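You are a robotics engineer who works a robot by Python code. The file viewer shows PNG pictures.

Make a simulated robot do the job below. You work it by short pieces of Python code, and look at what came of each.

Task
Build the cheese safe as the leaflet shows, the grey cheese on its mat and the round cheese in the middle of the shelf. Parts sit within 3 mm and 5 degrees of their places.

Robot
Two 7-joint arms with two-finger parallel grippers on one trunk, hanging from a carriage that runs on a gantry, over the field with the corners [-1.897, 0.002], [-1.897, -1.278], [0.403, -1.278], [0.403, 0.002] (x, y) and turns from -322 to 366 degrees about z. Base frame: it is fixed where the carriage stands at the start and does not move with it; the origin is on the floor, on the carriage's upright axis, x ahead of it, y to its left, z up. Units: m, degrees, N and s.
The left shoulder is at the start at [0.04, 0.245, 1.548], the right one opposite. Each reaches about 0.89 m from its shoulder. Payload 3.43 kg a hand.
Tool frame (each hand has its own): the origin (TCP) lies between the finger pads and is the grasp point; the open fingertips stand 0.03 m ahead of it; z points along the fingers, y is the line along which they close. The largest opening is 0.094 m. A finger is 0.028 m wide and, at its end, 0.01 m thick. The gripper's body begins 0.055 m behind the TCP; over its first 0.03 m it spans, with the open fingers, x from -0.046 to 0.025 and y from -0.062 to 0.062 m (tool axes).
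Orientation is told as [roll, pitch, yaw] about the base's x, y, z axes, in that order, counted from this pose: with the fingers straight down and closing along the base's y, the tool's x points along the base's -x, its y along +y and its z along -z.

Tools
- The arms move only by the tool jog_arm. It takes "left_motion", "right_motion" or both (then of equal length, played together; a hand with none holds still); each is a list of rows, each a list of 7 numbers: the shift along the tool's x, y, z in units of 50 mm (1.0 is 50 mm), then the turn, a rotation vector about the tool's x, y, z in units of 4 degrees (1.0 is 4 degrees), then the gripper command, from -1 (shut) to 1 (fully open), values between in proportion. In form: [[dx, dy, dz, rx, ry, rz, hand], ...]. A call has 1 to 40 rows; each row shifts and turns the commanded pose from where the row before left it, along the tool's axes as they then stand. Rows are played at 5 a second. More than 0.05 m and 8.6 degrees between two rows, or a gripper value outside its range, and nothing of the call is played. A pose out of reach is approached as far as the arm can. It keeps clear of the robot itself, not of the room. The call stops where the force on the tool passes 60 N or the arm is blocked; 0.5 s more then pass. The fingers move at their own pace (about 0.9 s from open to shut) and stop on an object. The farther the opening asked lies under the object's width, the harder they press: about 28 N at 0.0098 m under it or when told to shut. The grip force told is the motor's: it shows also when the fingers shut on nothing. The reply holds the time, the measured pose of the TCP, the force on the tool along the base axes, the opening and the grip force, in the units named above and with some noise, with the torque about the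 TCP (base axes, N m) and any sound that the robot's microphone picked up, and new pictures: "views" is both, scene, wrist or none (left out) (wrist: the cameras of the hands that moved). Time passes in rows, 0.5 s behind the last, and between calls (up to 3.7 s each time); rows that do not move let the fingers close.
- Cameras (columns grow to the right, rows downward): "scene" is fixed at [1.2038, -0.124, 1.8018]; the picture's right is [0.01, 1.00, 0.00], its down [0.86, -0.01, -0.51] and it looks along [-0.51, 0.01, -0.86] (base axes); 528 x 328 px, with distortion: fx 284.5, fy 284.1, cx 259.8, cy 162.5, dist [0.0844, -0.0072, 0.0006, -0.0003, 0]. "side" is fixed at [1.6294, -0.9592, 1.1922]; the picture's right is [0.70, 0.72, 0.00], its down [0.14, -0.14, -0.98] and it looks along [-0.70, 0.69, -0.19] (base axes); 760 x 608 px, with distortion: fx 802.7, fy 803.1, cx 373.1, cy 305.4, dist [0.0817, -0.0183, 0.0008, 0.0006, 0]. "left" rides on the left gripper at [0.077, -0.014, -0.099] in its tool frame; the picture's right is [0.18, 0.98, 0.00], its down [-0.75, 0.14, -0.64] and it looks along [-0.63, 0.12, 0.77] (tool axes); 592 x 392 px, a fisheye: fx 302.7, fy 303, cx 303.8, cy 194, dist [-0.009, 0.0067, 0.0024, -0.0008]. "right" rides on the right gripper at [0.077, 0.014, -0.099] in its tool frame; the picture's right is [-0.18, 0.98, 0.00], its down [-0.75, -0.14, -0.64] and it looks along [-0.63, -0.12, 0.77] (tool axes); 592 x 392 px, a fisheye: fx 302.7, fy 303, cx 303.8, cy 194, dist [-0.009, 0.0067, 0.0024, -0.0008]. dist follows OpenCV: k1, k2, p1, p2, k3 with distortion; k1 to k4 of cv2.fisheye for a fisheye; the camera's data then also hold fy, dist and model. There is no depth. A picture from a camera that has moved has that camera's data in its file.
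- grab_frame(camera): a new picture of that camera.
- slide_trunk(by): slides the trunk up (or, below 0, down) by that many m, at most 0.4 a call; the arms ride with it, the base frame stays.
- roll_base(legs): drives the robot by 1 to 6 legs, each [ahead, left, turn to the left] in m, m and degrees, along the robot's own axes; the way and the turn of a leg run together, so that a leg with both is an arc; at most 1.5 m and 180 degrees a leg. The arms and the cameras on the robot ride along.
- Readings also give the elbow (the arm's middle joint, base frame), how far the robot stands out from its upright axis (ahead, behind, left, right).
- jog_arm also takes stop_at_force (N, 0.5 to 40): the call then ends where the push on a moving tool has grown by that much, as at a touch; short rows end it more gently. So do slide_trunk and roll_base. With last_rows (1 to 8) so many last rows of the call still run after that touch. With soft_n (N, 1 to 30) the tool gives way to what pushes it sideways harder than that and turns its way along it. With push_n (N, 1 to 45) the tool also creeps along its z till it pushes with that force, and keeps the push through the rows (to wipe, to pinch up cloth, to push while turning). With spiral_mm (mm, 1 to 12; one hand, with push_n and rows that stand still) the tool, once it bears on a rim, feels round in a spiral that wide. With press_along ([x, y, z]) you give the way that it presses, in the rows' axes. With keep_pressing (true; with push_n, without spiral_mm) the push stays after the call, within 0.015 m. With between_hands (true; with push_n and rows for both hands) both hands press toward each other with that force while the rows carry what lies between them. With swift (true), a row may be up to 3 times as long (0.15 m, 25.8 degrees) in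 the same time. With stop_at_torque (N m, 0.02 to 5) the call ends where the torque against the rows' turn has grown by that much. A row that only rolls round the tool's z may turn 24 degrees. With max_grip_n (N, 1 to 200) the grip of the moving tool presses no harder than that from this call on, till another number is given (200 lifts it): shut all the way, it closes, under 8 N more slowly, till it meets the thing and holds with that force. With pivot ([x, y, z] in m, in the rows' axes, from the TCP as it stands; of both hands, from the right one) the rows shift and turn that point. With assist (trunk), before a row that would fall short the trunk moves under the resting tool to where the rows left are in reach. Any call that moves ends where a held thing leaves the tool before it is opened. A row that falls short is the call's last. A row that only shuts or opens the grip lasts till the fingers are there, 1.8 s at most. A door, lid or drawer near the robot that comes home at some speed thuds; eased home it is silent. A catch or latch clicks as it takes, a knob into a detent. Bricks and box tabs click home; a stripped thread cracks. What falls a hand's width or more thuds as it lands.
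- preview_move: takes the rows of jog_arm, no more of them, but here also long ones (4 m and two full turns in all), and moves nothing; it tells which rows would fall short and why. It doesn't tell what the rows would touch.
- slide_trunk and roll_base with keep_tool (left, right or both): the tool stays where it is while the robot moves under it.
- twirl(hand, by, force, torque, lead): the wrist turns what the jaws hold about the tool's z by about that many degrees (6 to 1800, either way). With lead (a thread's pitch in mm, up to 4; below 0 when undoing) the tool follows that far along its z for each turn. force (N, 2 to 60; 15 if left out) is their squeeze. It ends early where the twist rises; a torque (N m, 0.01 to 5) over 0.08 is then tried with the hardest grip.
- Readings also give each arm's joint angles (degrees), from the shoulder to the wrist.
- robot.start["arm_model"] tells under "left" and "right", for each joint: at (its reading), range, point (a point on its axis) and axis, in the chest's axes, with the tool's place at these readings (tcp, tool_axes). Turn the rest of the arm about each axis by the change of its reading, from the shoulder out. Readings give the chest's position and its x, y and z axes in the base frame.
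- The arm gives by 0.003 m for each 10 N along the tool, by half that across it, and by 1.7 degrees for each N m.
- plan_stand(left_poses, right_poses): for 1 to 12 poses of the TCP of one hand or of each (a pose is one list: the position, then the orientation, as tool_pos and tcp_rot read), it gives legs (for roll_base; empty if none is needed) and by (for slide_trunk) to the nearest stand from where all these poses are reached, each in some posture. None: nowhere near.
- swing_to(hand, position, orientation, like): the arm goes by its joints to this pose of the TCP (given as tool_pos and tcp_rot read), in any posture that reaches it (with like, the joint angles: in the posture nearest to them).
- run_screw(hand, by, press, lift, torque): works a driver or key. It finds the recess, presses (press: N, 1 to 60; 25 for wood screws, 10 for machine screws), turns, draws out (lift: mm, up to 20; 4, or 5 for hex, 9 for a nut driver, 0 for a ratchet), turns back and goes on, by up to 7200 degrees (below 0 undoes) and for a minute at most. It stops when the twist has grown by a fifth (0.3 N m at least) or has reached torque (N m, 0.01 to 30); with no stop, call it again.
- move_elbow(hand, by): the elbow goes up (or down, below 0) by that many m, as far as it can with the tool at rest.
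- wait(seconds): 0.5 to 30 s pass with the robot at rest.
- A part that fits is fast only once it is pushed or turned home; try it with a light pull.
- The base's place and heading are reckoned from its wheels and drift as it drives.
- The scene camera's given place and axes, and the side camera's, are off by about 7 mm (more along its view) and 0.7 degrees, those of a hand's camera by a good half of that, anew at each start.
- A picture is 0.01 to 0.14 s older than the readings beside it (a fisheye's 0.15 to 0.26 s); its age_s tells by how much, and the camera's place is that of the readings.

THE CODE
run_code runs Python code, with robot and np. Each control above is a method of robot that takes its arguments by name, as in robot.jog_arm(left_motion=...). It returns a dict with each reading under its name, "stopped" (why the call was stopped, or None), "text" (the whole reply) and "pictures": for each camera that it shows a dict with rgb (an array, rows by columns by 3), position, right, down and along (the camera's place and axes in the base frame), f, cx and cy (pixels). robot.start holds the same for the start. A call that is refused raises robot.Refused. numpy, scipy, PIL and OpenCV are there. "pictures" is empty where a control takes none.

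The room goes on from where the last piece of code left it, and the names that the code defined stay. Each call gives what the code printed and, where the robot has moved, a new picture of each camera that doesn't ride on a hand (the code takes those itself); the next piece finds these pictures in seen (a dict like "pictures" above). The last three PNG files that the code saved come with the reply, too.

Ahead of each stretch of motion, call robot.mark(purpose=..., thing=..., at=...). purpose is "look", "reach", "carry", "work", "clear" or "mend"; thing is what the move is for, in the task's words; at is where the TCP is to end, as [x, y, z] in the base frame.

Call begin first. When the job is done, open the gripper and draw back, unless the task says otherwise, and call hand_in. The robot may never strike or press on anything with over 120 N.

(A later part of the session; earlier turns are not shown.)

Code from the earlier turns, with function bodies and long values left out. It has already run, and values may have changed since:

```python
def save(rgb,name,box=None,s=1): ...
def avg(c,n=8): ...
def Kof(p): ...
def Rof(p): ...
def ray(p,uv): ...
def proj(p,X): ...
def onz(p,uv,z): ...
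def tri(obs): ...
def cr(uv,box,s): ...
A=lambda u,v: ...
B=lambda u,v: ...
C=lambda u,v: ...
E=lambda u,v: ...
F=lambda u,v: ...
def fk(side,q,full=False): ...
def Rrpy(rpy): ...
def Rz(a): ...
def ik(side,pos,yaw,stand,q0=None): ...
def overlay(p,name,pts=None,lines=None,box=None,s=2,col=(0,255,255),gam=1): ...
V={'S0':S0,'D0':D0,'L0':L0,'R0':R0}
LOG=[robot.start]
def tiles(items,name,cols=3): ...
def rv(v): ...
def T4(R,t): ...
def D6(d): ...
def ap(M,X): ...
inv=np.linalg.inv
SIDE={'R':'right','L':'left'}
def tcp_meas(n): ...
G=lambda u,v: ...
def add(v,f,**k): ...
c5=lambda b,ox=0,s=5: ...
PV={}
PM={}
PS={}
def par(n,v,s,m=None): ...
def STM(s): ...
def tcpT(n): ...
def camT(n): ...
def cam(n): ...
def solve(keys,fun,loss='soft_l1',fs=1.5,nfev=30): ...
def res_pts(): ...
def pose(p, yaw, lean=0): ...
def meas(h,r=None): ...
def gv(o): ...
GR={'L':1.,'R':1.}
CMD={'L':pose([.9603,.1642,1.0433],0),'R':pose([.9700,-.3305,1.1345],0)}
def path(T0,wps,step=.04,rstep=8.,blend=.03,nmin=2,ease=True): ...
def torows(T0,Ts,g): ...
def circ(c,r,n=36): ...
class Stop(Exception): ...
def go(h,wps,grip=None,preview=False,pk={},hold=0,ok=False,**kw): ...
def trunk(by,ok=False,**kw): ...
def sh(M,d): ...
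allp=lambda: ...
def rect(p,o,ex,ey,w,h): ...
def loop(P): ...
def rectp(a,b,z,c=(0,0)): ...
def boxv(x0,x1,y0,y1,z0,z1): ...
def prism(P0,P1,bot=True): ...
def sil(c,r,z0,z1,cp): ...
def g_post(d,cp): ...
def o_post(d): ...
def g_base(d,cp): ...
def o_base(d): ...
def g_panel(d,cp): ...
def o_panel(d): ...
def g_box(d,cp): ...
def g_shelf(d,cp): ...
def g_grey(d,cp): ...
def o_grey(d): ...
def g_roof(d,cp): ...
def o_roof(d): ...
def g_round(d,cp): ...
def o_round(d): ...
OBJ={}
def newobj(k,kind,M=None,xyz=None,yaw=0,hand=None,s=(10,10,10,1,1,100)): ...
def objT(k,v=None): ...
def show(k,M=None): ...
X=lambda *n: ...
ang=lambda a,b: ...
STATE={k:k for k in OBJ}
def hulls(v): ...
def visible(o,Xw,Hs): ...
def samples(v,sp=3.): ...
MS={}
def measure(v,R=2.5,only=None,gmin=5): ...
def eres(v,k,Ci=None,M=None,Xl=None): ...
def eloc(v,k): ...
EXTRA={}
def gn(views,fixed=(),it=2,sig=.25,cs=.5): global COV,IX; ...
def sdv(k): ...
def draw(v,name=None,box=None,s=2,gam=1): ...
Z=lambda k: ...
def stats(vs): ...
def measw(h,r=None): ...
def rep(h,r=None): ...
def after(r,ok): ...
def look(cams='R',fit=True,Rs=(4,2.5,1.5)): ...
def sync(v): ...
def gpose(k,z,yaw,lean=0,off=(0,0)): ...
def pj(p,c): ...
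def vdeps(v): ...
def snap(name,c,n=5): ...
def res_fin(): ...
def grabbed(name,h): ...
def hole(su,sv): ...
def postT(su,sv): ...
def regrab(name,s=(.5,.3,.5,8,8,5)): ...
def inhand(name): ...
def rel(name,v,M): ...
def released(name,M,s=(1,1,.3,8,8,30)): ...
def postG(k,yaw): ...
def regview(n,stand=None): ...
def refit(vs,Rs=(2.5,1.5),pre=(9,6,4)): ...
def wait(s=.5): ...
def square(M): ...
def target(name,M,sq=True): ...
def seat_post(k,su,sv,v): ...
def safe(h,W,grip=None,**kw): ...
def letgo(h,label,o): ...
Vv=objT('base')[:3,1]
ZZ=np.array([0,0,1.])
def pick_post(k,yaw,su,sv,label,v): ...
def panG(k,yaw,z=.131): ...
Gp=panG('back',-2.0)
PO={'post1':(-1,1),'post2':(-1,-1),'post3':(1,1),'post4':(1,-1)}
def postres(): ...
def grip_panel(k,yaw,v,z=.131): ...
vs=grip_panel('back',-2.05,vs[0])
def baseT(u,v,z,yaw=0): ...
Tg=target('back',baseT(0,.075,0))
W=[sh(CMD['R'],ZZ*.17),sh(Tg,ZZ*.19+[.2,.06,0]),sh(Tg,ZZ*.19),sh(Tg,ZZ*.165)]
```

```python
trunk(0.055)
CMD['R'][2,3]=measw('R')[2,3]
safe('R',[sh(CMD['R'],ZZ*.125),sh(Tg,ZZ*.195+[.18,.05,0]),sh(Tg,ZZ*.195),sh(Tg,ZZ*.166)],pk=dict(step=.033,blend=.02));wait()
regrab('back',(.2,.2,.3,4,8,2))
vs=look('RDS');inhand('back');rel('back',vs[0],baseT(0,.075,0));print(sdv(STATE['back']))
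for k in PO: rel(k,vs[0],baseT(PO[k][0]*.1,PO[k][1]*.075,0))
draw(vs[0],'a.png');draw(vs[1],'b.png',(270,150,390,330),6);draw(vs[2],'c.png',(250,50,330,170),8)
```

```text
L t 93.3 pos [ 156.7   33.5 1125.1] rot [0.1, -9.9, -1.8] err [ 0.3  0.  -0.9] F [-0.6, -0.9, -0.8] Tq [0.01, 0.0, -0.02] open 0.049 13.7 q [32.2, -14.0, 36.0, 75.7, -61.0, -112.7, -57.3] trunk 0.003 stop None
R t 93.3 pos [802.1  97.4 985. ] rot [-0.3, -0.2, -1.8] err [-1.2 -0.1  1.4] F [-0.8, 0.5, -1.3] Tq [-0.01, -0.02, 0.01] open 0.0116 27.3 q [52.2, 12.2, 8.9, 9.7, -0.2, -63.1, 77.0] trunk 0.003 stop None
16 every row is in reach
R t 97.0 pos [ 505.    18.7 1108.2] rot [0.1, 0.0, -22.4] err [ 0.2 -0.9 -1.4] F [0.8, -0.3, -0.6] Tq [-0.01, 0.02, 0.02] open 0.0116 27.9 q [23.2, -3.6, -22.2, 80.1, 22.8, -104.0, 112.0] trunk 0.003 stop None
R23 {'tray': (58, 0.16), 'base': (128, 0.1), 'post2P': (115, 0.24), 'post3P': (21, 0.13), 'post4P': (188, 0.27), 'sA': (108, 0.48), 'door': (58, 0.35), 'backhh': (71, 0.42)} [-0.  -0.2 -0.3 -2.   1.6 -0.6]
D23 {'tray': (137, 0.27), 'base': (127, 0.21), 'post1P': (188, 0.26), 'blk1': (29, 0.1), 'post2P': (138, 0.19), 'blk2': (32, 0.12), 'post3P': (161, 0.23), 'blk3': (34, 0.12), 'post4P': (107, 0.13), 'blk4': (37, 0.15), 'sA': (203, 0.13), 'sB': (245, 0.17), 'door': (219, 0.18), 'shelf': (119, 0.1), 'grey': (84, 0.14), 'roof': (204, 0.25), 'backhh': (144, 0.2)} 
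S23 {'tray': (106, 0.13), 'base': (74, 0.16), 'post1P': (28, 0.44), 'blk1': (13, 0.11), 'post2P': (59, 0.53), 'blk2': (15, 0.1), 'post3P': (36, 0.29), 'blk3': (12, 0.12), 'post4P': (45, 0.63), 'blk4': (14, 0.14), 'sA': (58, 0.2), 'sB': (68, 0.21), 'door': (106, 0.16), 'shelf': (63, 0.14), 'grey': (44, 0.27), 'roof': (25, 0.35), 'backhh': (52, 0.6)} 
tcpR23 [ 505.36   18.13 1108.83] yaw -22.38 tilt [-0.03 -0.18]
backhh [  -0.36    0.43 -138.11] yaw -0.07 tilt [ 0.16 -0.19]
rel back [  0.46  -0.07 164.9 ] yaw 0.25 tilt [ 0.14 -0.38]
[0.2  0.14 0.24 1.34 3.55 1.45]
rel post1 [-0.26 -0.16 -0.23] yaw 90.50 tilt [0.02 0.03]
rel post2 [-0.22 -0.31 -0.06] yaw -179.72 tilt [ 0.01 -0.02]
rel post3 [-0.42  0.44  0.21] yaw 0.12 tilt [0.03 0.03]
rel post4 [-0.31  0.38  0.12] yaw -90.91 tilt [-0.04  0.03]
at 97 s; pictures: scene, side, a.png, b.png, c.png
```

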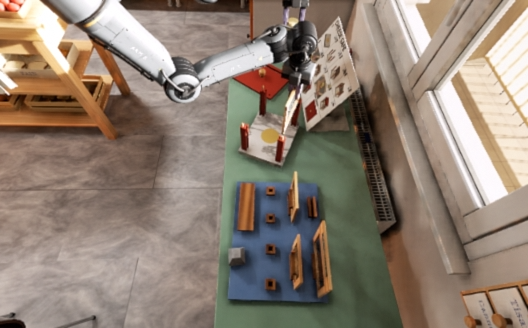

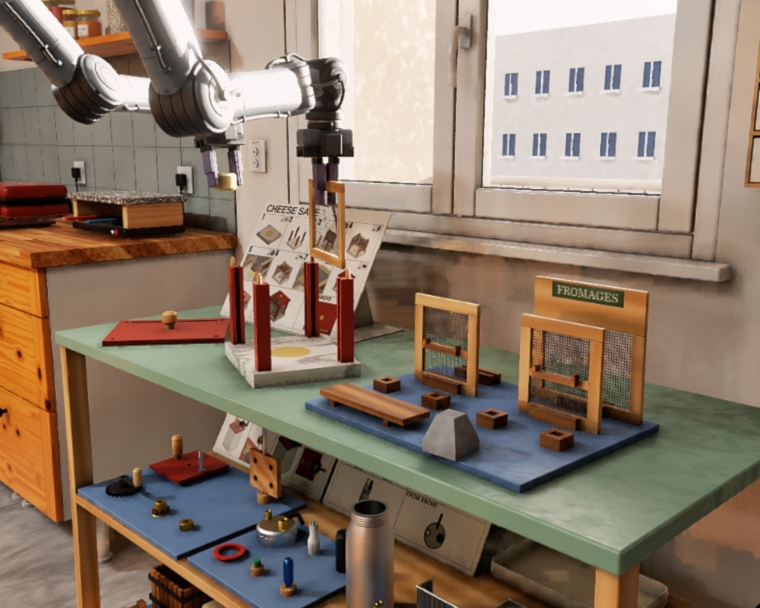

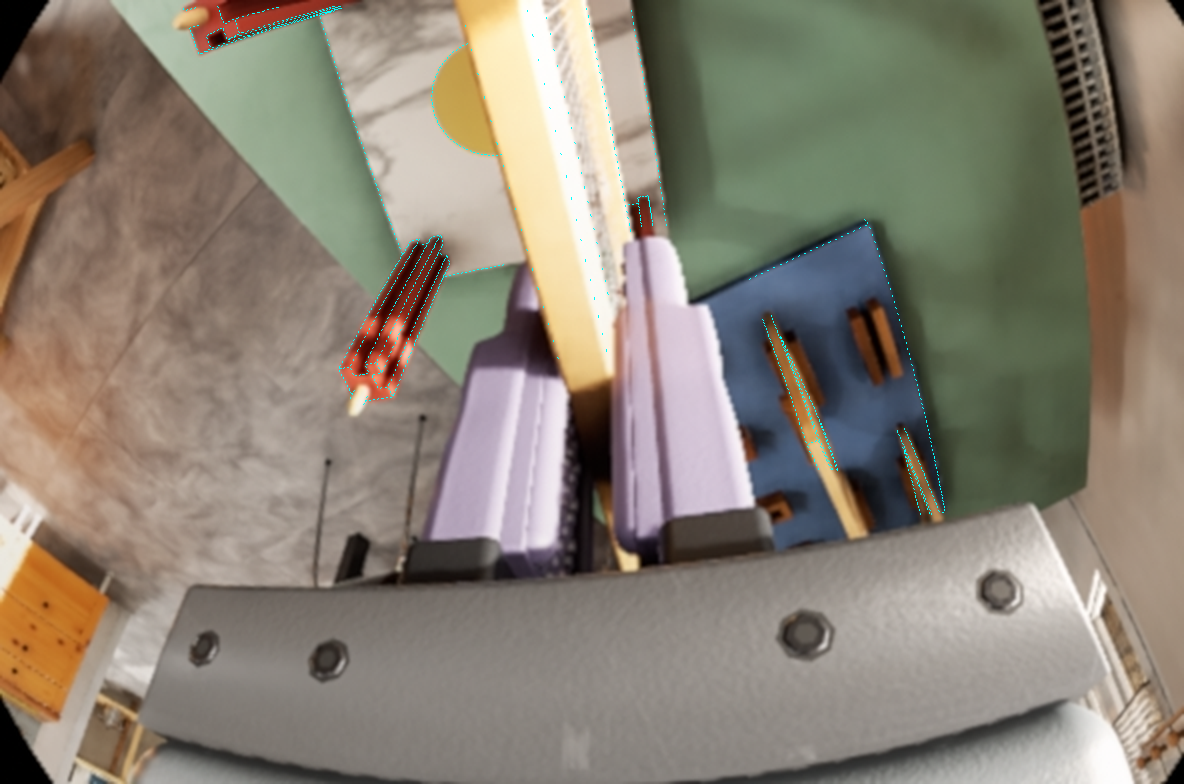

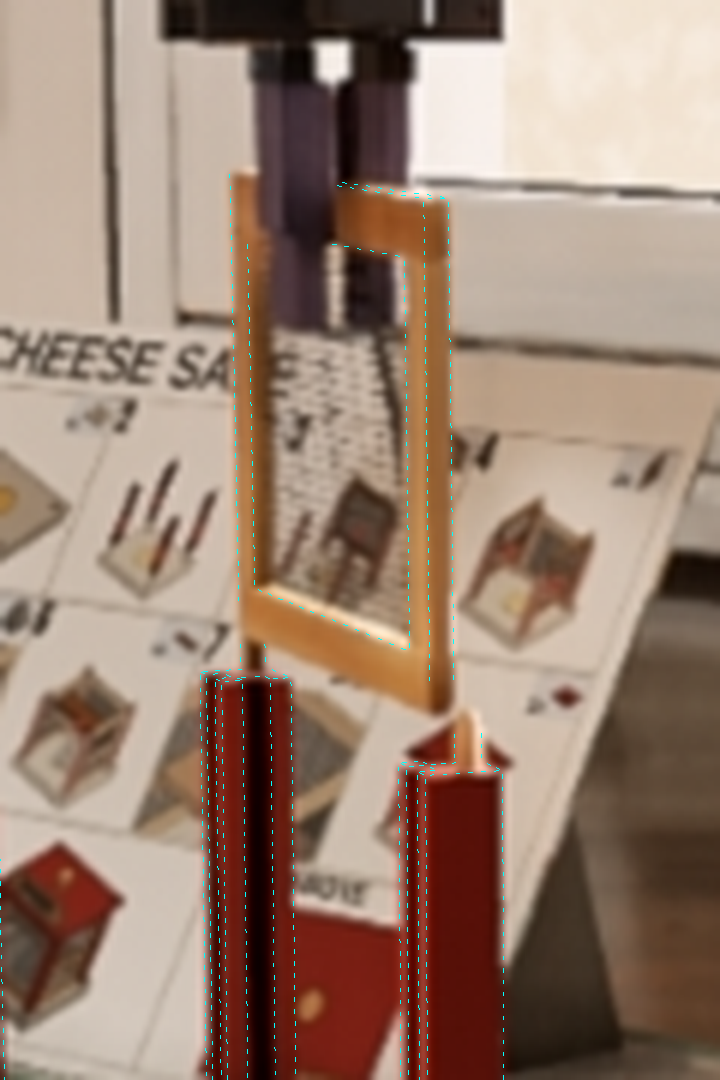

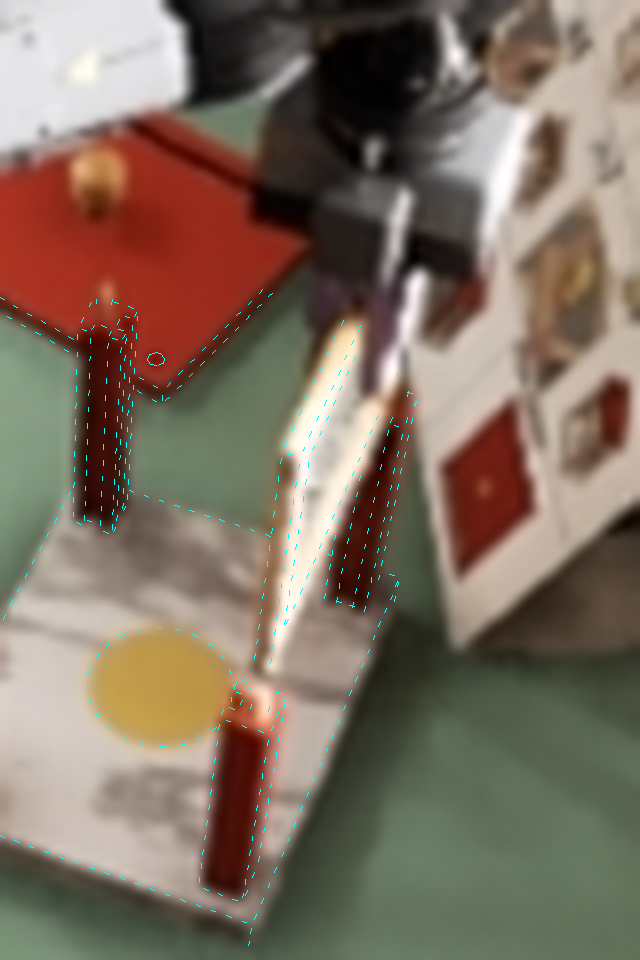

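```python
def slide_in(k,M,v,top=.158,f=5):
    sync(v);Tg=target(k,M)
    safe('R',[sh(Tg,ZZ*top),sh(Tg,-ZZ*.003)],pk=dict(step=.0065,blend=.003),stop_at_force=f,ok=True)
    d=(measw('R')[:3,3]-Tg[:3,3])*1000;print('to target',d);return d
d=slide_in('back',baseT(-.0003,.0751,0),vs[0])
```

```text
28 every row is in reach
R t 105.2 pos [504.8  20.2 941.9] rot [0.0, -0.2, -23.0] err [0.2 0.6 1. ] F [-0.7, -0.4, 1.7] Tq [0.01, -0.03, 0.04] open 0.0116 27.9 q [24.8, -10.1, -11.8, 48.7, 15.7, -74.6, 112.6] trunk 0.003 stop stopped in row 28 (right hand): the force on the tool changed by as much as was asked; the commanded pose now lies on the row's line, as far along as the tool got
   > stopped in row 28 (right hand): the force on the tool changed by as much as was asked; the commanded pose now lies on the row's line, as far along as the tool got
to target [ 0.2191  0.6418 -2.0282]
at 105 s; pictures: scene, side
```

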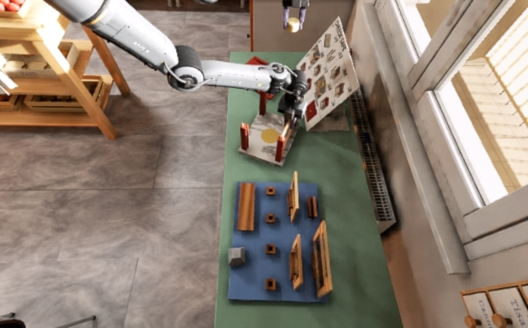

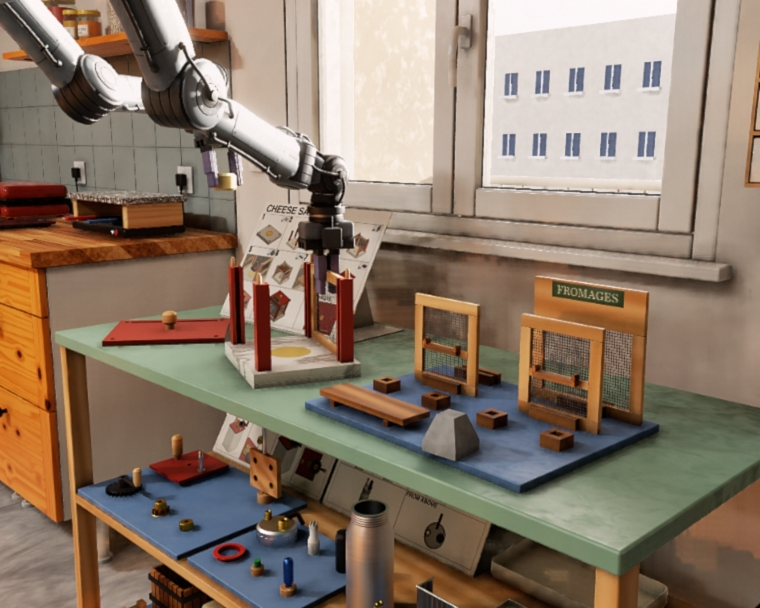

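```python
letgo('R','back panel',.04);released('back',baseT(0,.075,0),(1,.6,.3,4,2,6))
def pv(h,W,step=.1,rstep=25):
    Ts=[];T0=CMD[h]
    for w in W: Ts+=path(T0,[w],step=step,rstep=rstep,nmin=1,ease=False);T0=w;print(len(Ts),end=' ')
    print(robot.preview_move(**{SIDE[h]+'_motion':torows(CMD[h],Ts,GR[h])})['text'])
for y0,y1,su in [(-2,67.3,-1),(178,247.3,-1),(178,67.3,1),(-2,-112.7,1)]:
    Gp=panG('sA',y0);Tg=pose(baseT(su*.1,0,.131)[:3,3],y1);mid=pose((Gp[:3,3]+CMD['R'][:3,3])/2+ZZ*.09,(y0-23)/2)
    print(y0,y1);pv('R',[sh(CMD['R'],ZZ*.08),mid,sh(Gp,ZZ*.09),Gp,sh(Gp,ZZ*.2),sh(Tg,ZZ*.19),Tg])
```

```text
R t 105.9 pos [504.9  20.  941.8] rot [0.0, -0.2, -23.0] err [ 0.1 -0.2 -0.1] F [0.3, 0.7, 0.6] Tq [-0.02, -0.02, 0.0] open 0.0398 0.1 q [24.8, -10.1, -11.8, 48.7, 15.7, -74.6, 112.6] trunk 0.003 stop None
   > left_mean force: [0.07, -0.06, -0.57]
   > right_mean force: [-0.25, 0.0, -0.17]
-2 67.3
1 3 5 6 8 13 15 right hand would fall short: row 13, 14, 15 (row 13: the arm would meet the robot's body; short by 0.018 m and 3.0 degrees; another posture of the arm reaches the last pose; with assist the robot looks for a place from which the rows are in reach)
178 247.3
1 6 11 12 14 19 21 right hand would fall short: row 17, 20, 21 (row 17: the arm would meet the robot's body; short by 0.01 m and 2.0 degrees; another posture of the arm reaches the last pose; with assist the robot looks for a place from which the rows are in reach)
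178 67.3
1 6 11 12 14 19 21 right hand would fall short: row 19 (row 19: joint 5, 7 at its end (1 is at the shoulder); short by 0.004 m and 2.0 degrees; another posture of the arm reaches the last pose; with assist the robot looks for a place from which the rows are in reach)
-2 -112.7
1 3 5 6 8 13 15 right hand would fall short: row 13, 15 (row 13: joint 6, 7 at its end (1 is at the shoulder); short by 0.032 m and 14.0 degrees; another posture of the arm reaches the last pose; with assist the robot looks for a place from which the rows are in reach)
at 106 s; pictures: scene, side
```

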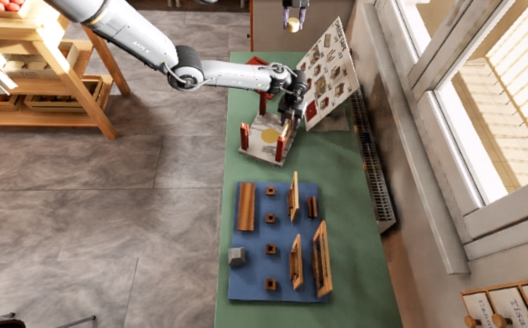

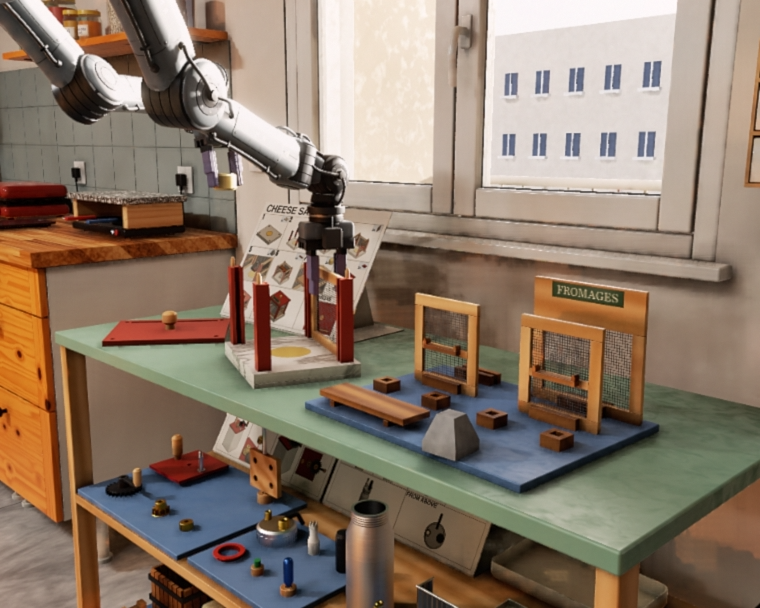

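```python
def panG(k,yaw,z=.131,lean=0): return sh(gpose(k,z,yaw,lean),Rz(yaw)@[0,.0002,0])
for y0,y1,su,ln in [(178,67.3,1,8),(178,67.3,1,15),(178,67.3,1,22),(-2,-112.7,1,-15),(-2,67.3,-1,10),(-2,67.3,-1,20),(-2,67.3,-1,-10)]:
    Gp=panG('sA',y0,.131,ln);Tg=pose(baseT(su*.1,0,.131)[:3,3],y1,ln);mid=pose((Gp[:3,3]+CMD['R'][:3,3])/2+ZZ*.09,(y0-23)/2,ln/2)
    print(y0,y1,ln);pv('R',[sh(CMD['R'],ZZ*.08),mid,sh(Gp,ZZ*.09),Gp,sh(Gp,ZZ*.2),sh(Tg,ZZ*.19),sh(Tg,ZZ*.16),Tg],.06,15)
```

```text
178 67.3 8
2 9 16 18 22 30 31 34 right hand would fall short: row 30 (row 30: joint 5, 7 at its end (1 is at the shoulder); short by 0.01 m and 4.0 degrees; another posture of the arm reaches the last pose; with assist the robot looks for a place from which the rows are in reach)
178 67.3 15
2 9 16 18 22 30 31 34 right hand would fall short: row 30, 31 (row 30: joint 5, 7 at its end (1 is at the shoulder); short by 0.014 m and 6.0 degrees; another posture of the arm reaches the last pose; with assist the robot looks for a place from which the rows are in reach)
178 67.3 22
2 9 16 18 22 30 31 34 every row is in reach
-2 -112.7 -15
2 5 8 10 14 22 23 26 right hand would fall short: row 22, 23 (row 22: joint 5, 7 at its end (1 is at the shoulder); short by 0.015 m and 6.0 degrees; another posture of the arm reaches the last pose; with assist the robot looks for a place from which the rows are in reach)
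-2 67.3 10
2 5 8 10 14 21 22 25 every row is in reach
-2 67.3 20
2 5 8 10 14 21 22 25 every row is in reach
-2 67.3 -10
2 5 8 10 14 21 22 25 right hand would fall short: row 20, 22, 23, 24, 25 (row 20: the arm would meet the robot's body; short by 0.02 m and 3.0 degrees; another posture of the arm reaches the last pose; with assist the robot looks for a place from which the rows are in reach)
at 106 s; pictures: scene, side
```

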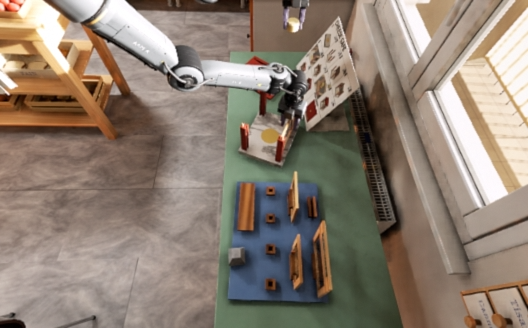

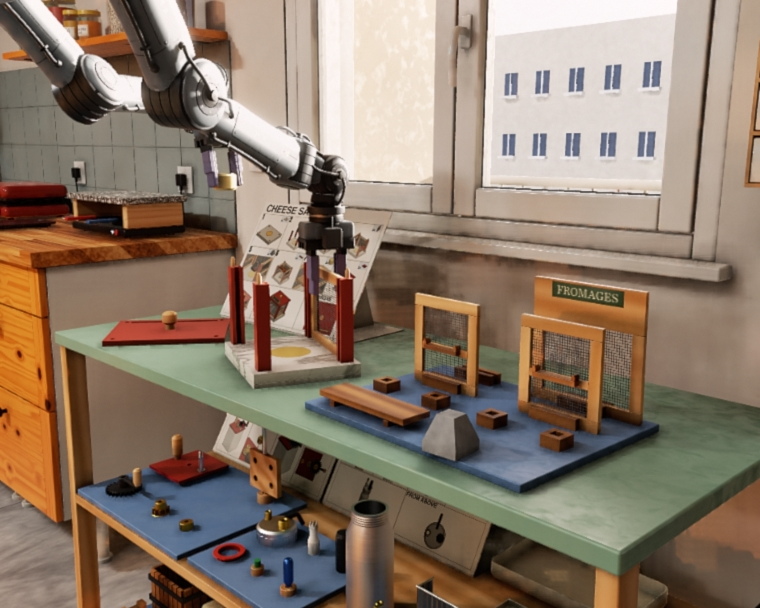

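```python
Gp=panG('sB',-2.05,.135,15)
robot.mark(purpose='reach',thing='left side panel',at=list(Gp[:3,3]))
safe('R',[sh(CMD['R'],ZZ*.1),sh(Gp,ZZ*.125)],gv(.036),pk=dict(step=.042,blend=.025))
trunk(-.1);wait()
vs=look('RD');show('sB');print((panG('sB',-2.05,.135,15)[:3,3]-tcpT(vs[0])[:3,3])*1000);rel('back',vs[0],baseT(0,.075,0))
draw(vs[0],'a.png');draw(vs[1],'b.png',(215,240,375,395),7)
```

```text
17 every row is in reach
R t 109.8 pos [1016.    14.1 1049. ] rot [0.0, -14.8, -2.3] err [ 0.3  0.1 -2. ] F [-0.7, 0.2, -0.1] Tq [-0.03, -0.03, 0.02] open 0.0359 0.1 q [30.7, 26.4, 13.7, 46.6, -4.3, -78.0, 71.3] trunk 0.003 stop None
L t 111.5 pos [ 156.7   35.1 1026.6] rot [0.1, -10.0, -1.7] err [0.1 1.2 1.1] F [-0.2, 0.8, -0.6] Tq [-0.04, -0.01, 0.0] open 0.049 13.6 q [32.2, -14.1, 36.0, 75.8, -60.9, -112.7, -57.3] trunk 0.103 stop None
R t 111.5 pos [1016.4   13.1  951.1] rot [-0.1, -14.8, -2.4] err [ 0.7 -0.9  0.1] F [1.3, 0.0, -0.6] Tq [-0.02, 0.02, -0.02] open 0.0359 0.1 q [30.5, 26.5, 13.7, 46.9, -5.3, -78.1, 72.3] trunk 0.103 stop None
R24 {'tray': (54, 0.13), 'blk3': (23, 0.13), 'blk4': (53, 0.21), 'sB': (294, 0.51), 'door': (129, 0.23), 'grey': (130, 0.33)} [ 0.2  0.5  0.1 -1.5 -1.   0.9]
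D24 {'tray': (137, 0.28), 'base': (118, 0.19), 'post1P': (134, 0.33), 'blk1': (29, 0.09), 'post2P': (138, 0.15), 'blk2': (32, 0.11), 'post3P': (160, 0.31), 'blk3': (34, 0.13), 'post4P': (108, 0.13), 'blk4': (37, 0.18), 'sA': (203, 0.15), 'sB': (215, 0.14), 'door': (169, 0.17), 'shelf': (118, 0.09), 'grey': (80, 0.13), 'roof': (204, 0.23), 'backP': (56, 0.26)} 
tcpR24 [1016.34   14.38  950.02] yaw -2.39 tilt [-14.72   0.58]
sB [1015.95   13.8   791.  ] yaw -2.21 tilt [-0.04  0.15]
[ -0.4799  -0.0297 -24.0152]
rel back [ 0.16 -0.86 -0.33] yaw -0.11 tilt [-0.   -0.13]
at 112 s; pictures: scene, side, a.png, b.png
```

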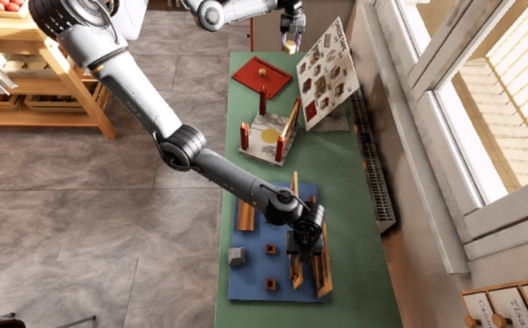

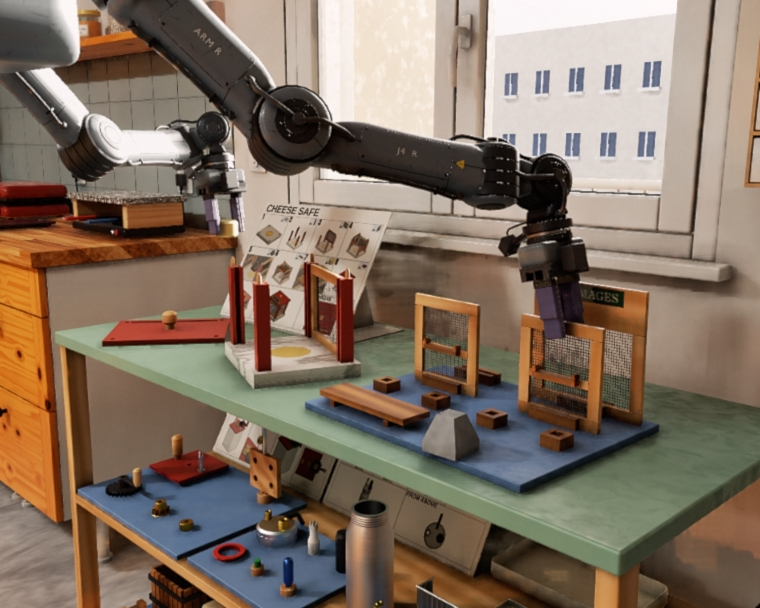

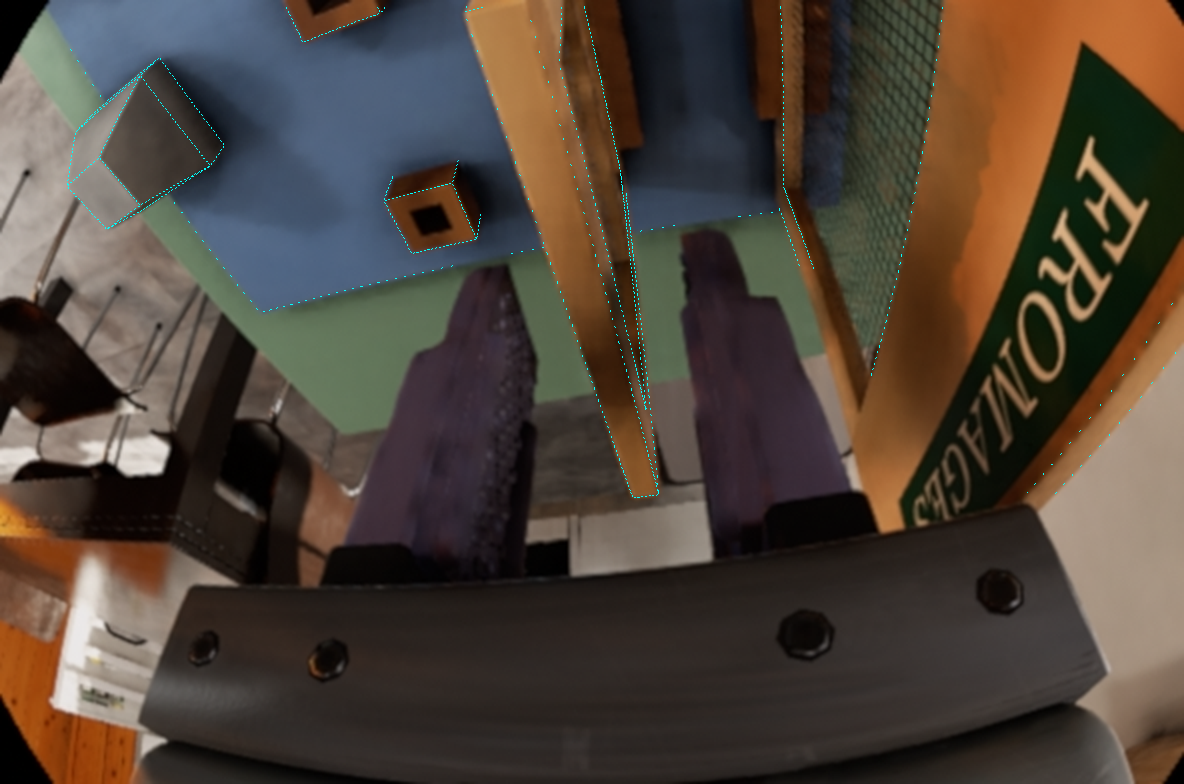

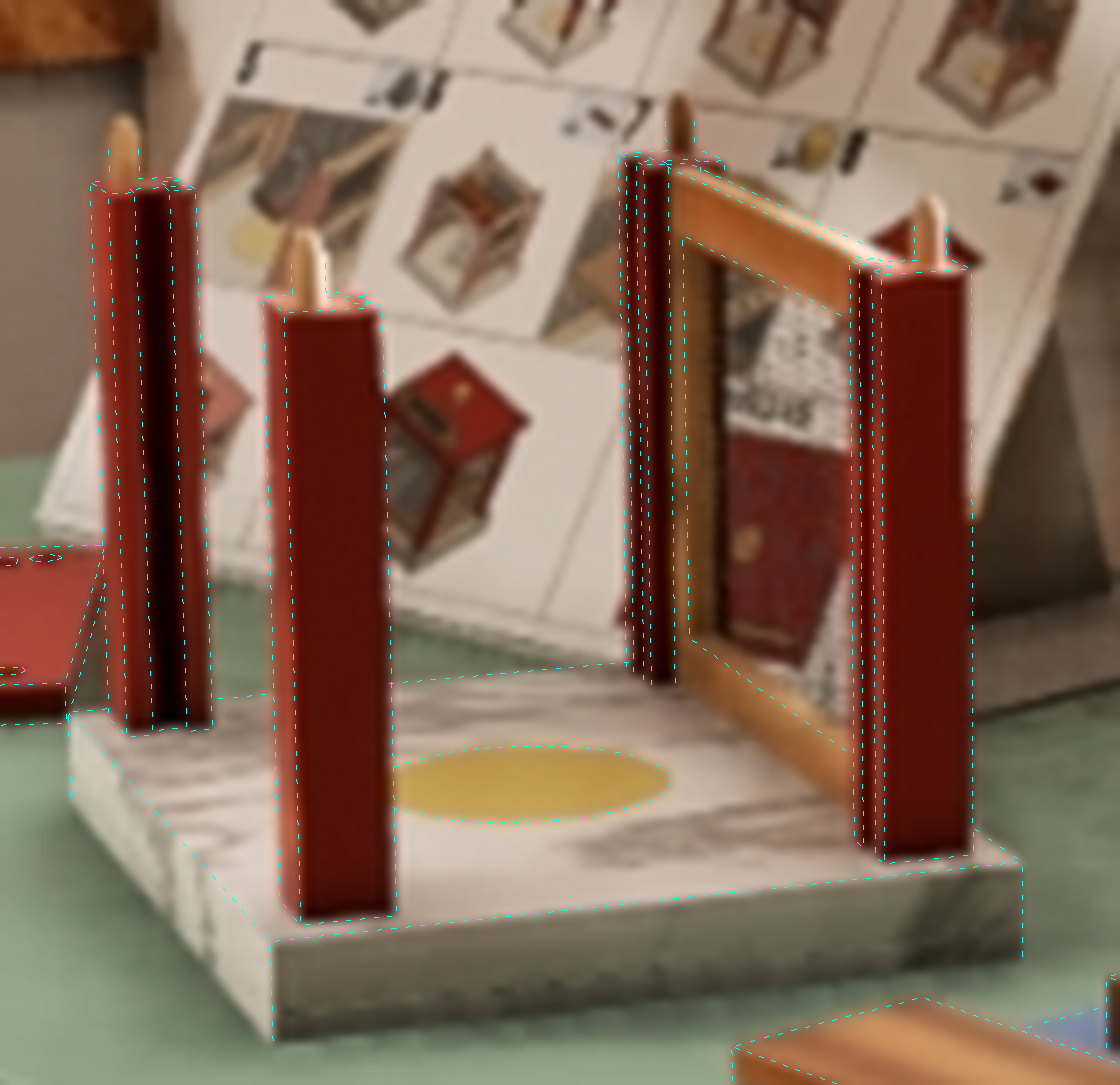

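```python
for k in['dside','dback','ddoor']: PM[k][1]=3.95;PS[k][1]=.015
def grip_panel(k,yaw,v,z=.131,lean=0):
    sync(v);safe('R',panG(k,yaw,z,lean),pk=dict(step=.015));go('R',CMD['R'],-1,pk=dict(nmin=1))
    k0=STATE.pop(k);vs=look('RD');sync(vs[0]);STATE[k]=k0
    newobj(k+'h',OBJ[k][0],M=square(inv(CMD['R'])@objT(k)),hand='R',s=(.4,2,.4,15,2,3));STATE[k]=k+'h';inhand(k)
    for v in vs: V[v]['objs'].append(k+'h')
    refit(vs,(3,2,1.5),());inhand(k);print(sdv(k+'h'));sync(vs[0]);return vs
def stats(vs):
    for v in vs:
        print(v,' '.join('%s:%d/%.2f'%(k,len(m['t']),np.median(abs(eres(v,k)))) for k,m in MS[v].items() if k[:3]!='blk'),PV['v'+v].round(1) if v[0] in'LR' else '')
vs=grip_panel('sB',-2.1,vs[0],.135,15)
assert .009<LOG[-1]['right_opening']<.014
ML=baseT(-.1,0,0,90);Tg=target('sB',ML)
robot.mark(purpose='carry',thing='left side panel',at=list(Tg[:3,3]))
trunk(.1)
safe('R',[sh(CMD['R'],ZZ*.11),sh(Tg,ZZ*.197+[.06,0,0]),sh(Tg,ZZ*.195),sh(Tg,ZZ*.168)],pk=dict(step=.036,blend=.02));wait()
regrab('sB',(.2,.2,.3,4,8,2))
vs=look('RDS');inhand('sB');rel('sB',vs[0],baseT(-.1,0,0,90));print(sdv(STATE['sB']))
for k in PO: rel(k,vs[0],baseT(PO[k][0]*.1,PO[k][1]*.075,0))
draw(vs[0],'a.png');draw(vs[1],'b.png',(210,150,350,330),6)
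```

```text
2 every row is in reach
R t 112.8 pos [1016.3   15.2  926.8] rot [0.2, -14.8, -1.9] err [0.4 0.8 0.8] F [0.0, -0.7, -0.7] Tq [-0.02, 0.01, -0.02] open 0.0359 0.1 q [32.1, 26.5, 12.1, 40.9, -4.4, -73.4, 71.8] trunk 0.103 stop None
R t 113.6 pos [1016.    14.8  926.2] rot [0.2, -14.9, -1.9] err [0.1 0.4 0.2] F [0.4, 0.6, 0.4] Tq [0.02, 0.0, -0.02] open 0.0117 27.5 q [32.1, 26.5, 12.1, 40.8, -4.4, -73.3, 71.9] trunk 0.103 stop None
   > left_mean force: [0.1, -0.14, -0.79]
   > right_mean force: [0.13, 0.0, 0.02]
R25 tray:55/0.14 door:176/0.18 grey:139/0.32 [-0.3 -0.6  0.2  2.2 -2.9  0.9]
D25 tray:139/0.29 base:118/0.20 post1P:120/0.36 post2P:138/0.16 post3P:160/0.31 post4P:108/0.14 sA:203/0.15 door:223/0.19 shelf:118/0.09 grey:80/0.13 roof:204/0.23 backP:59/0.30 
tcpR25 [1016.86   14.48  925.9 ] yaw -1.93 tilt [-14.85   0.5 ]
sBh [ -34.97   -0.45 -130.23] yaw 0.01 tilt [14.8   0.17]
R25 tray:55/0.15 door:177/0.18 grey:139/0.30 sBh:141/0.34 [-0.2 -0.7  0.1  1.7 -3.4  0.8]
D25 tray:137/0.29 base:118/0.20 post1P:106/0.49 post2P:138/0.16 post3P:161/0.31 post4P:108/0.14 sA:203/0.14 door:158/0.14 shelf:118/0.09 grey:82/0.11 roof:204/0.23 backP:61/0.26 sBh:214/0.15 
tcpR25 [1016.74   14.4   925.94] yaw -1.92 tilt [-14.88   0.47]
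sBh [ -34.95   -0.64 -130.33] yaw 0.08 tilt [14.87  0.23]
[0.22 0.17 0.23 1.43 1.27 1.52]
L t 115.4 pos [ 155.9   33.9 1125.4] rot [0.1, -10.2, -1.7] err [-0.7  0.  -0.1] F [0.0, 0.2, -0.4] Tq [-0.01, 0.0, 0.01] open 0.049 13.8 q [32.1, -13.9, 35.9, 75.7, -61.0, -112.4, -57.2] trunk 0.003 stop None
R t 115.4 pos [1015.9   12.9 1026.1] rot [0.1, -14.8, -1.9] err [-0.8 -1.5  0.2] F [0.9, -0.4, 0.0] Tq [0.0, 0.0, 0.0] open 0.0117 28.0 q [32.1, 26.4, 12.2, 40.9, -3.8, -73.3, 71.3] trunk 0.003 stop None
24 every row is in reach
R t 120.6 pos [ 383.2  -13.6 1110.7] rot [0.3, -14.8, 67.4] err [-0.2 -2.6  1.8] F [0.4, 0.1, -0.1] Tq [-0.03, -0.01, 0.03] open 0.0117 28.2 q [22.8, -3.8, -38.4, 83.4, -14.4, -96.3, 74.7] trunk 0.003 stop None
R26 tray:113/0.16 base:71/0.11 post1P:83/0.25 post3P:162/0.19 post4P:99/0.27 sA:116/0.24 door:118/0.24 shelf:101/0.13 grey:52/0.32 backP:149/0.15 sBhh:144/0.35 [ 0.3  0.7 -0.8 -1.3 -0.1  1.1]
D26 tray:141/0.27 base:118/0.20 post1P:131/0.34 post2P:139/0.19 post3P:163/0.28 post4P:107/0.13 sA:203/0.13 door:312/0.15 shelf:118/0.09 grey:84/0.14 roof:204/0.23 backP:59/0.25 sBhh:173/0.29 
S26 tray:104/0.12 base:74/0.15 post1P:35/0.40 post2P:57/0.42 post3P:36/0.27 post4P:45/0.48 sA:58/0.22 door:106/0.13 shelf:63/0.13 grey:40/0.26 roof:36/0.30 backP:56/0.32 sBhh:63/0.39 
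tcpR26 [ 382.1   -13.98 1110.58] yaw 67.34 tilt [ -5.26 -13.63]
sBhh [ -35.02   -0.49 -130.56] yaw 0.09 tilt [14.86  0.15]
rel sB [ -4.02   0.81 169.35] yaw 0.24 tilt [ 0.27 -0.17]
[0.17 0.13 0.2  1.25 1.36 1.31]
rel post1 [-0.46 -0.05 -0.11] yaw 90.67 tilt [-0.01  0.05]
rel post2 [-0.44 -0.44 -0.08] yaw -179.76 tilt [-0.01 -0.03]
rel post3 [-0.1   0.33  0.08] yaw 0.52 tilt [-0.   -0.06]
rel post4 [-0.3   0.26  0.19] yaw -91.24 tilt [-0.07  0.05]
at 121 s; pictures: scene, side, a.png, b.png
```

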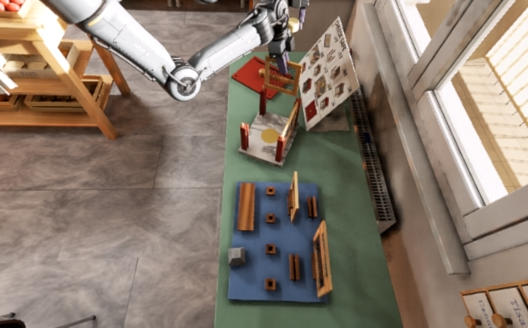

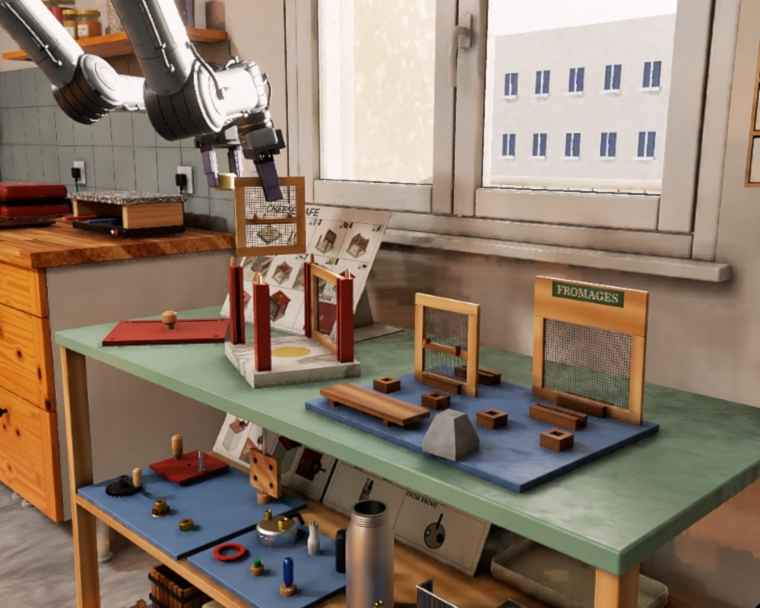

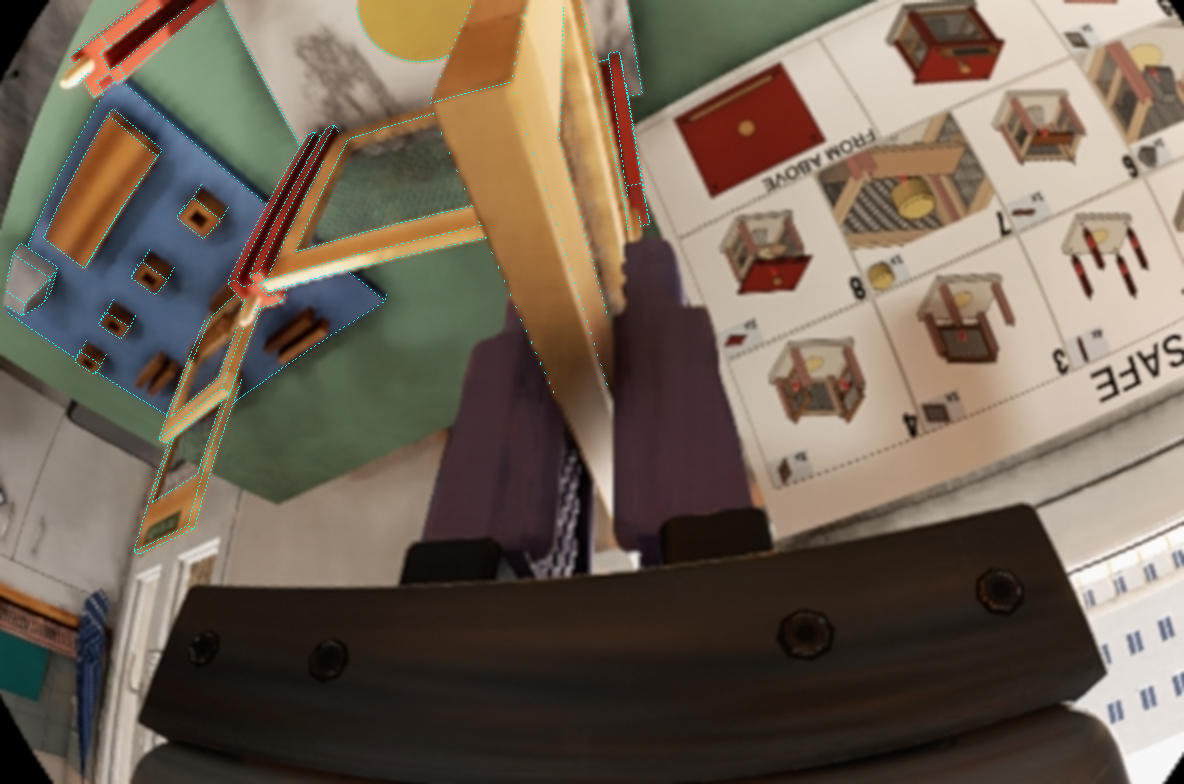

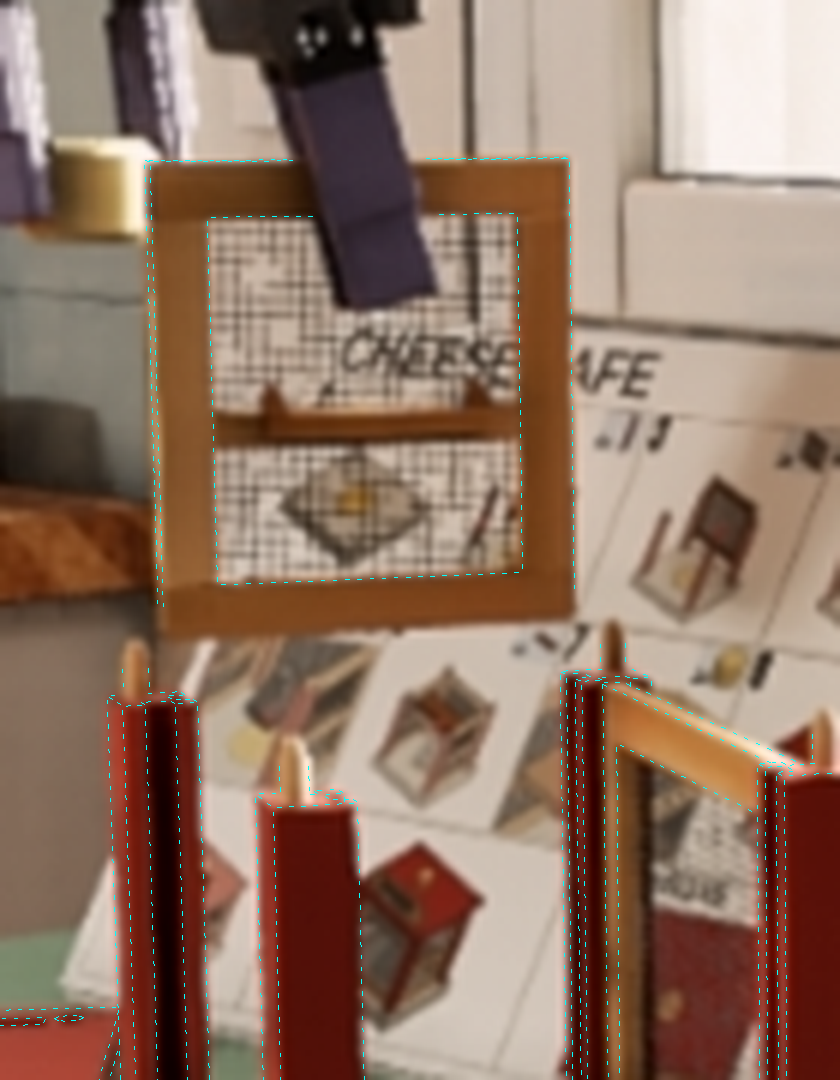

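```python
d=slide_in('sB',baseT(-.1003,-.0002,0,90),vs[0],top=.160)
```

```text
29 every row is in reach
R t 128.9 pos [385.3  -9.9 939.7] rot [0.2, -15.0, 67.4] err [2.1 1.1 1.5] F [-0.2, -0.1, 0.6] Tq [-0.01, 0.01, 0.0] open 0.0117 28.2 q [27.9, -4.8, -49.7, 50.7, -10.1, -67.2, 80.3] trunk 0.003 stop stopped in row 29 (right hand): the force on the tool changed by as much as was asked; the commanded pose now lies on the row's line, as far along as the tool got
   > stopped in row 29 (right hand): the force on the tool changed by as much as was asked; the commanded pose now lies on the row's line, as far along as the tool got
to target [ 2.095   1.0952 -1.5348]
at 129 s; pictures: scene, side
```

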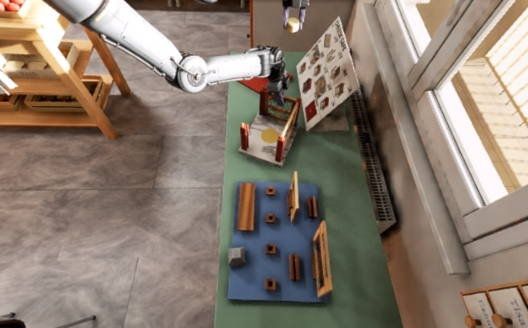

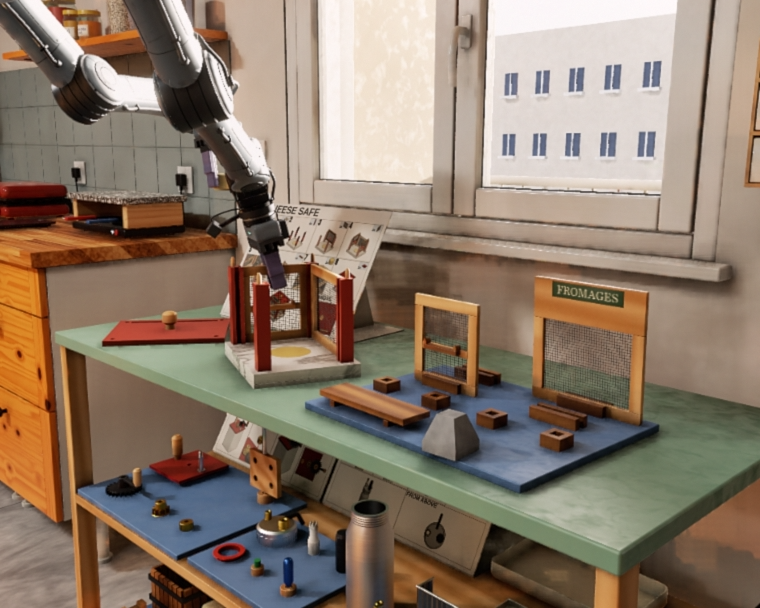

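```python
letgo('R','left side panel',.036);released('sB',baseT(-.1,0,0,90),(1,.6,.3,4,2,6))
for ln in [20,24,28]:
    Gp=panG('sA',177.9,.136,ln);Tg=pose(baseT(.1,0,.136)[:3,3],67.3,ln)
    print(ln);pv('R',[sh(CMD['R'],ZZ*.1),sh(Gp,ZZ*.11),Gp,sh(Gp,ZZ*.2),sh(Tg,ZZ*.193),sh(Tg,ZZ*.16),Tg],.05,12)
```

```text
R t 129.6 pos [385.4 -10.  939.6] rot [0.2, -15.0, 67.4] err [ 0.1 -0.1 -0.1] F [0.3, 0.0, 0.4] Tq [-0.04, 0.01, 0.01] open 0.0356 0.0 q [27.9, -4.8, -49.7, 50.6, -10.1, -67.2, 80.3] trunk 0.003 stop None
   > left_mean force: [0.0, -0.08, -0.28]
   > right_mean force: [0.11, -0.18, 0.2]
20
3 13 16 20 30 31 35 right hand would fall short: row 30, 31 (row 30: joint 5, 7 at its end (1 is at the shoulder); short by 0.019 m and 9.0 degrees; another posture of the arm reaches the last pose; with assist the robot looks for a place from which the rows are in reach)
24
3 13 16 20 30 31 35 right hand would fall short: row 30, 31 (row 30: joint 5, 7 at its end (1 is at the shoulder); short by 0.02 m and 9.0 degrees; another posture of the arm reaches the last pose; with assist the robot looks for a place from which the rows are in reach)
28
3 13 16 20 30 31 35 right hand would fall short: row 16, 27, 28, 29, 30, 31, 32, 33, 34, 35 (row 16: the arm is stretched; short by 0.011 m and 0.0 degrees; another posture of the arm reaches the last pose; with assist the robot looks for a place from which the rows are in reach)
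at 130 s; pictures: scene, side
```

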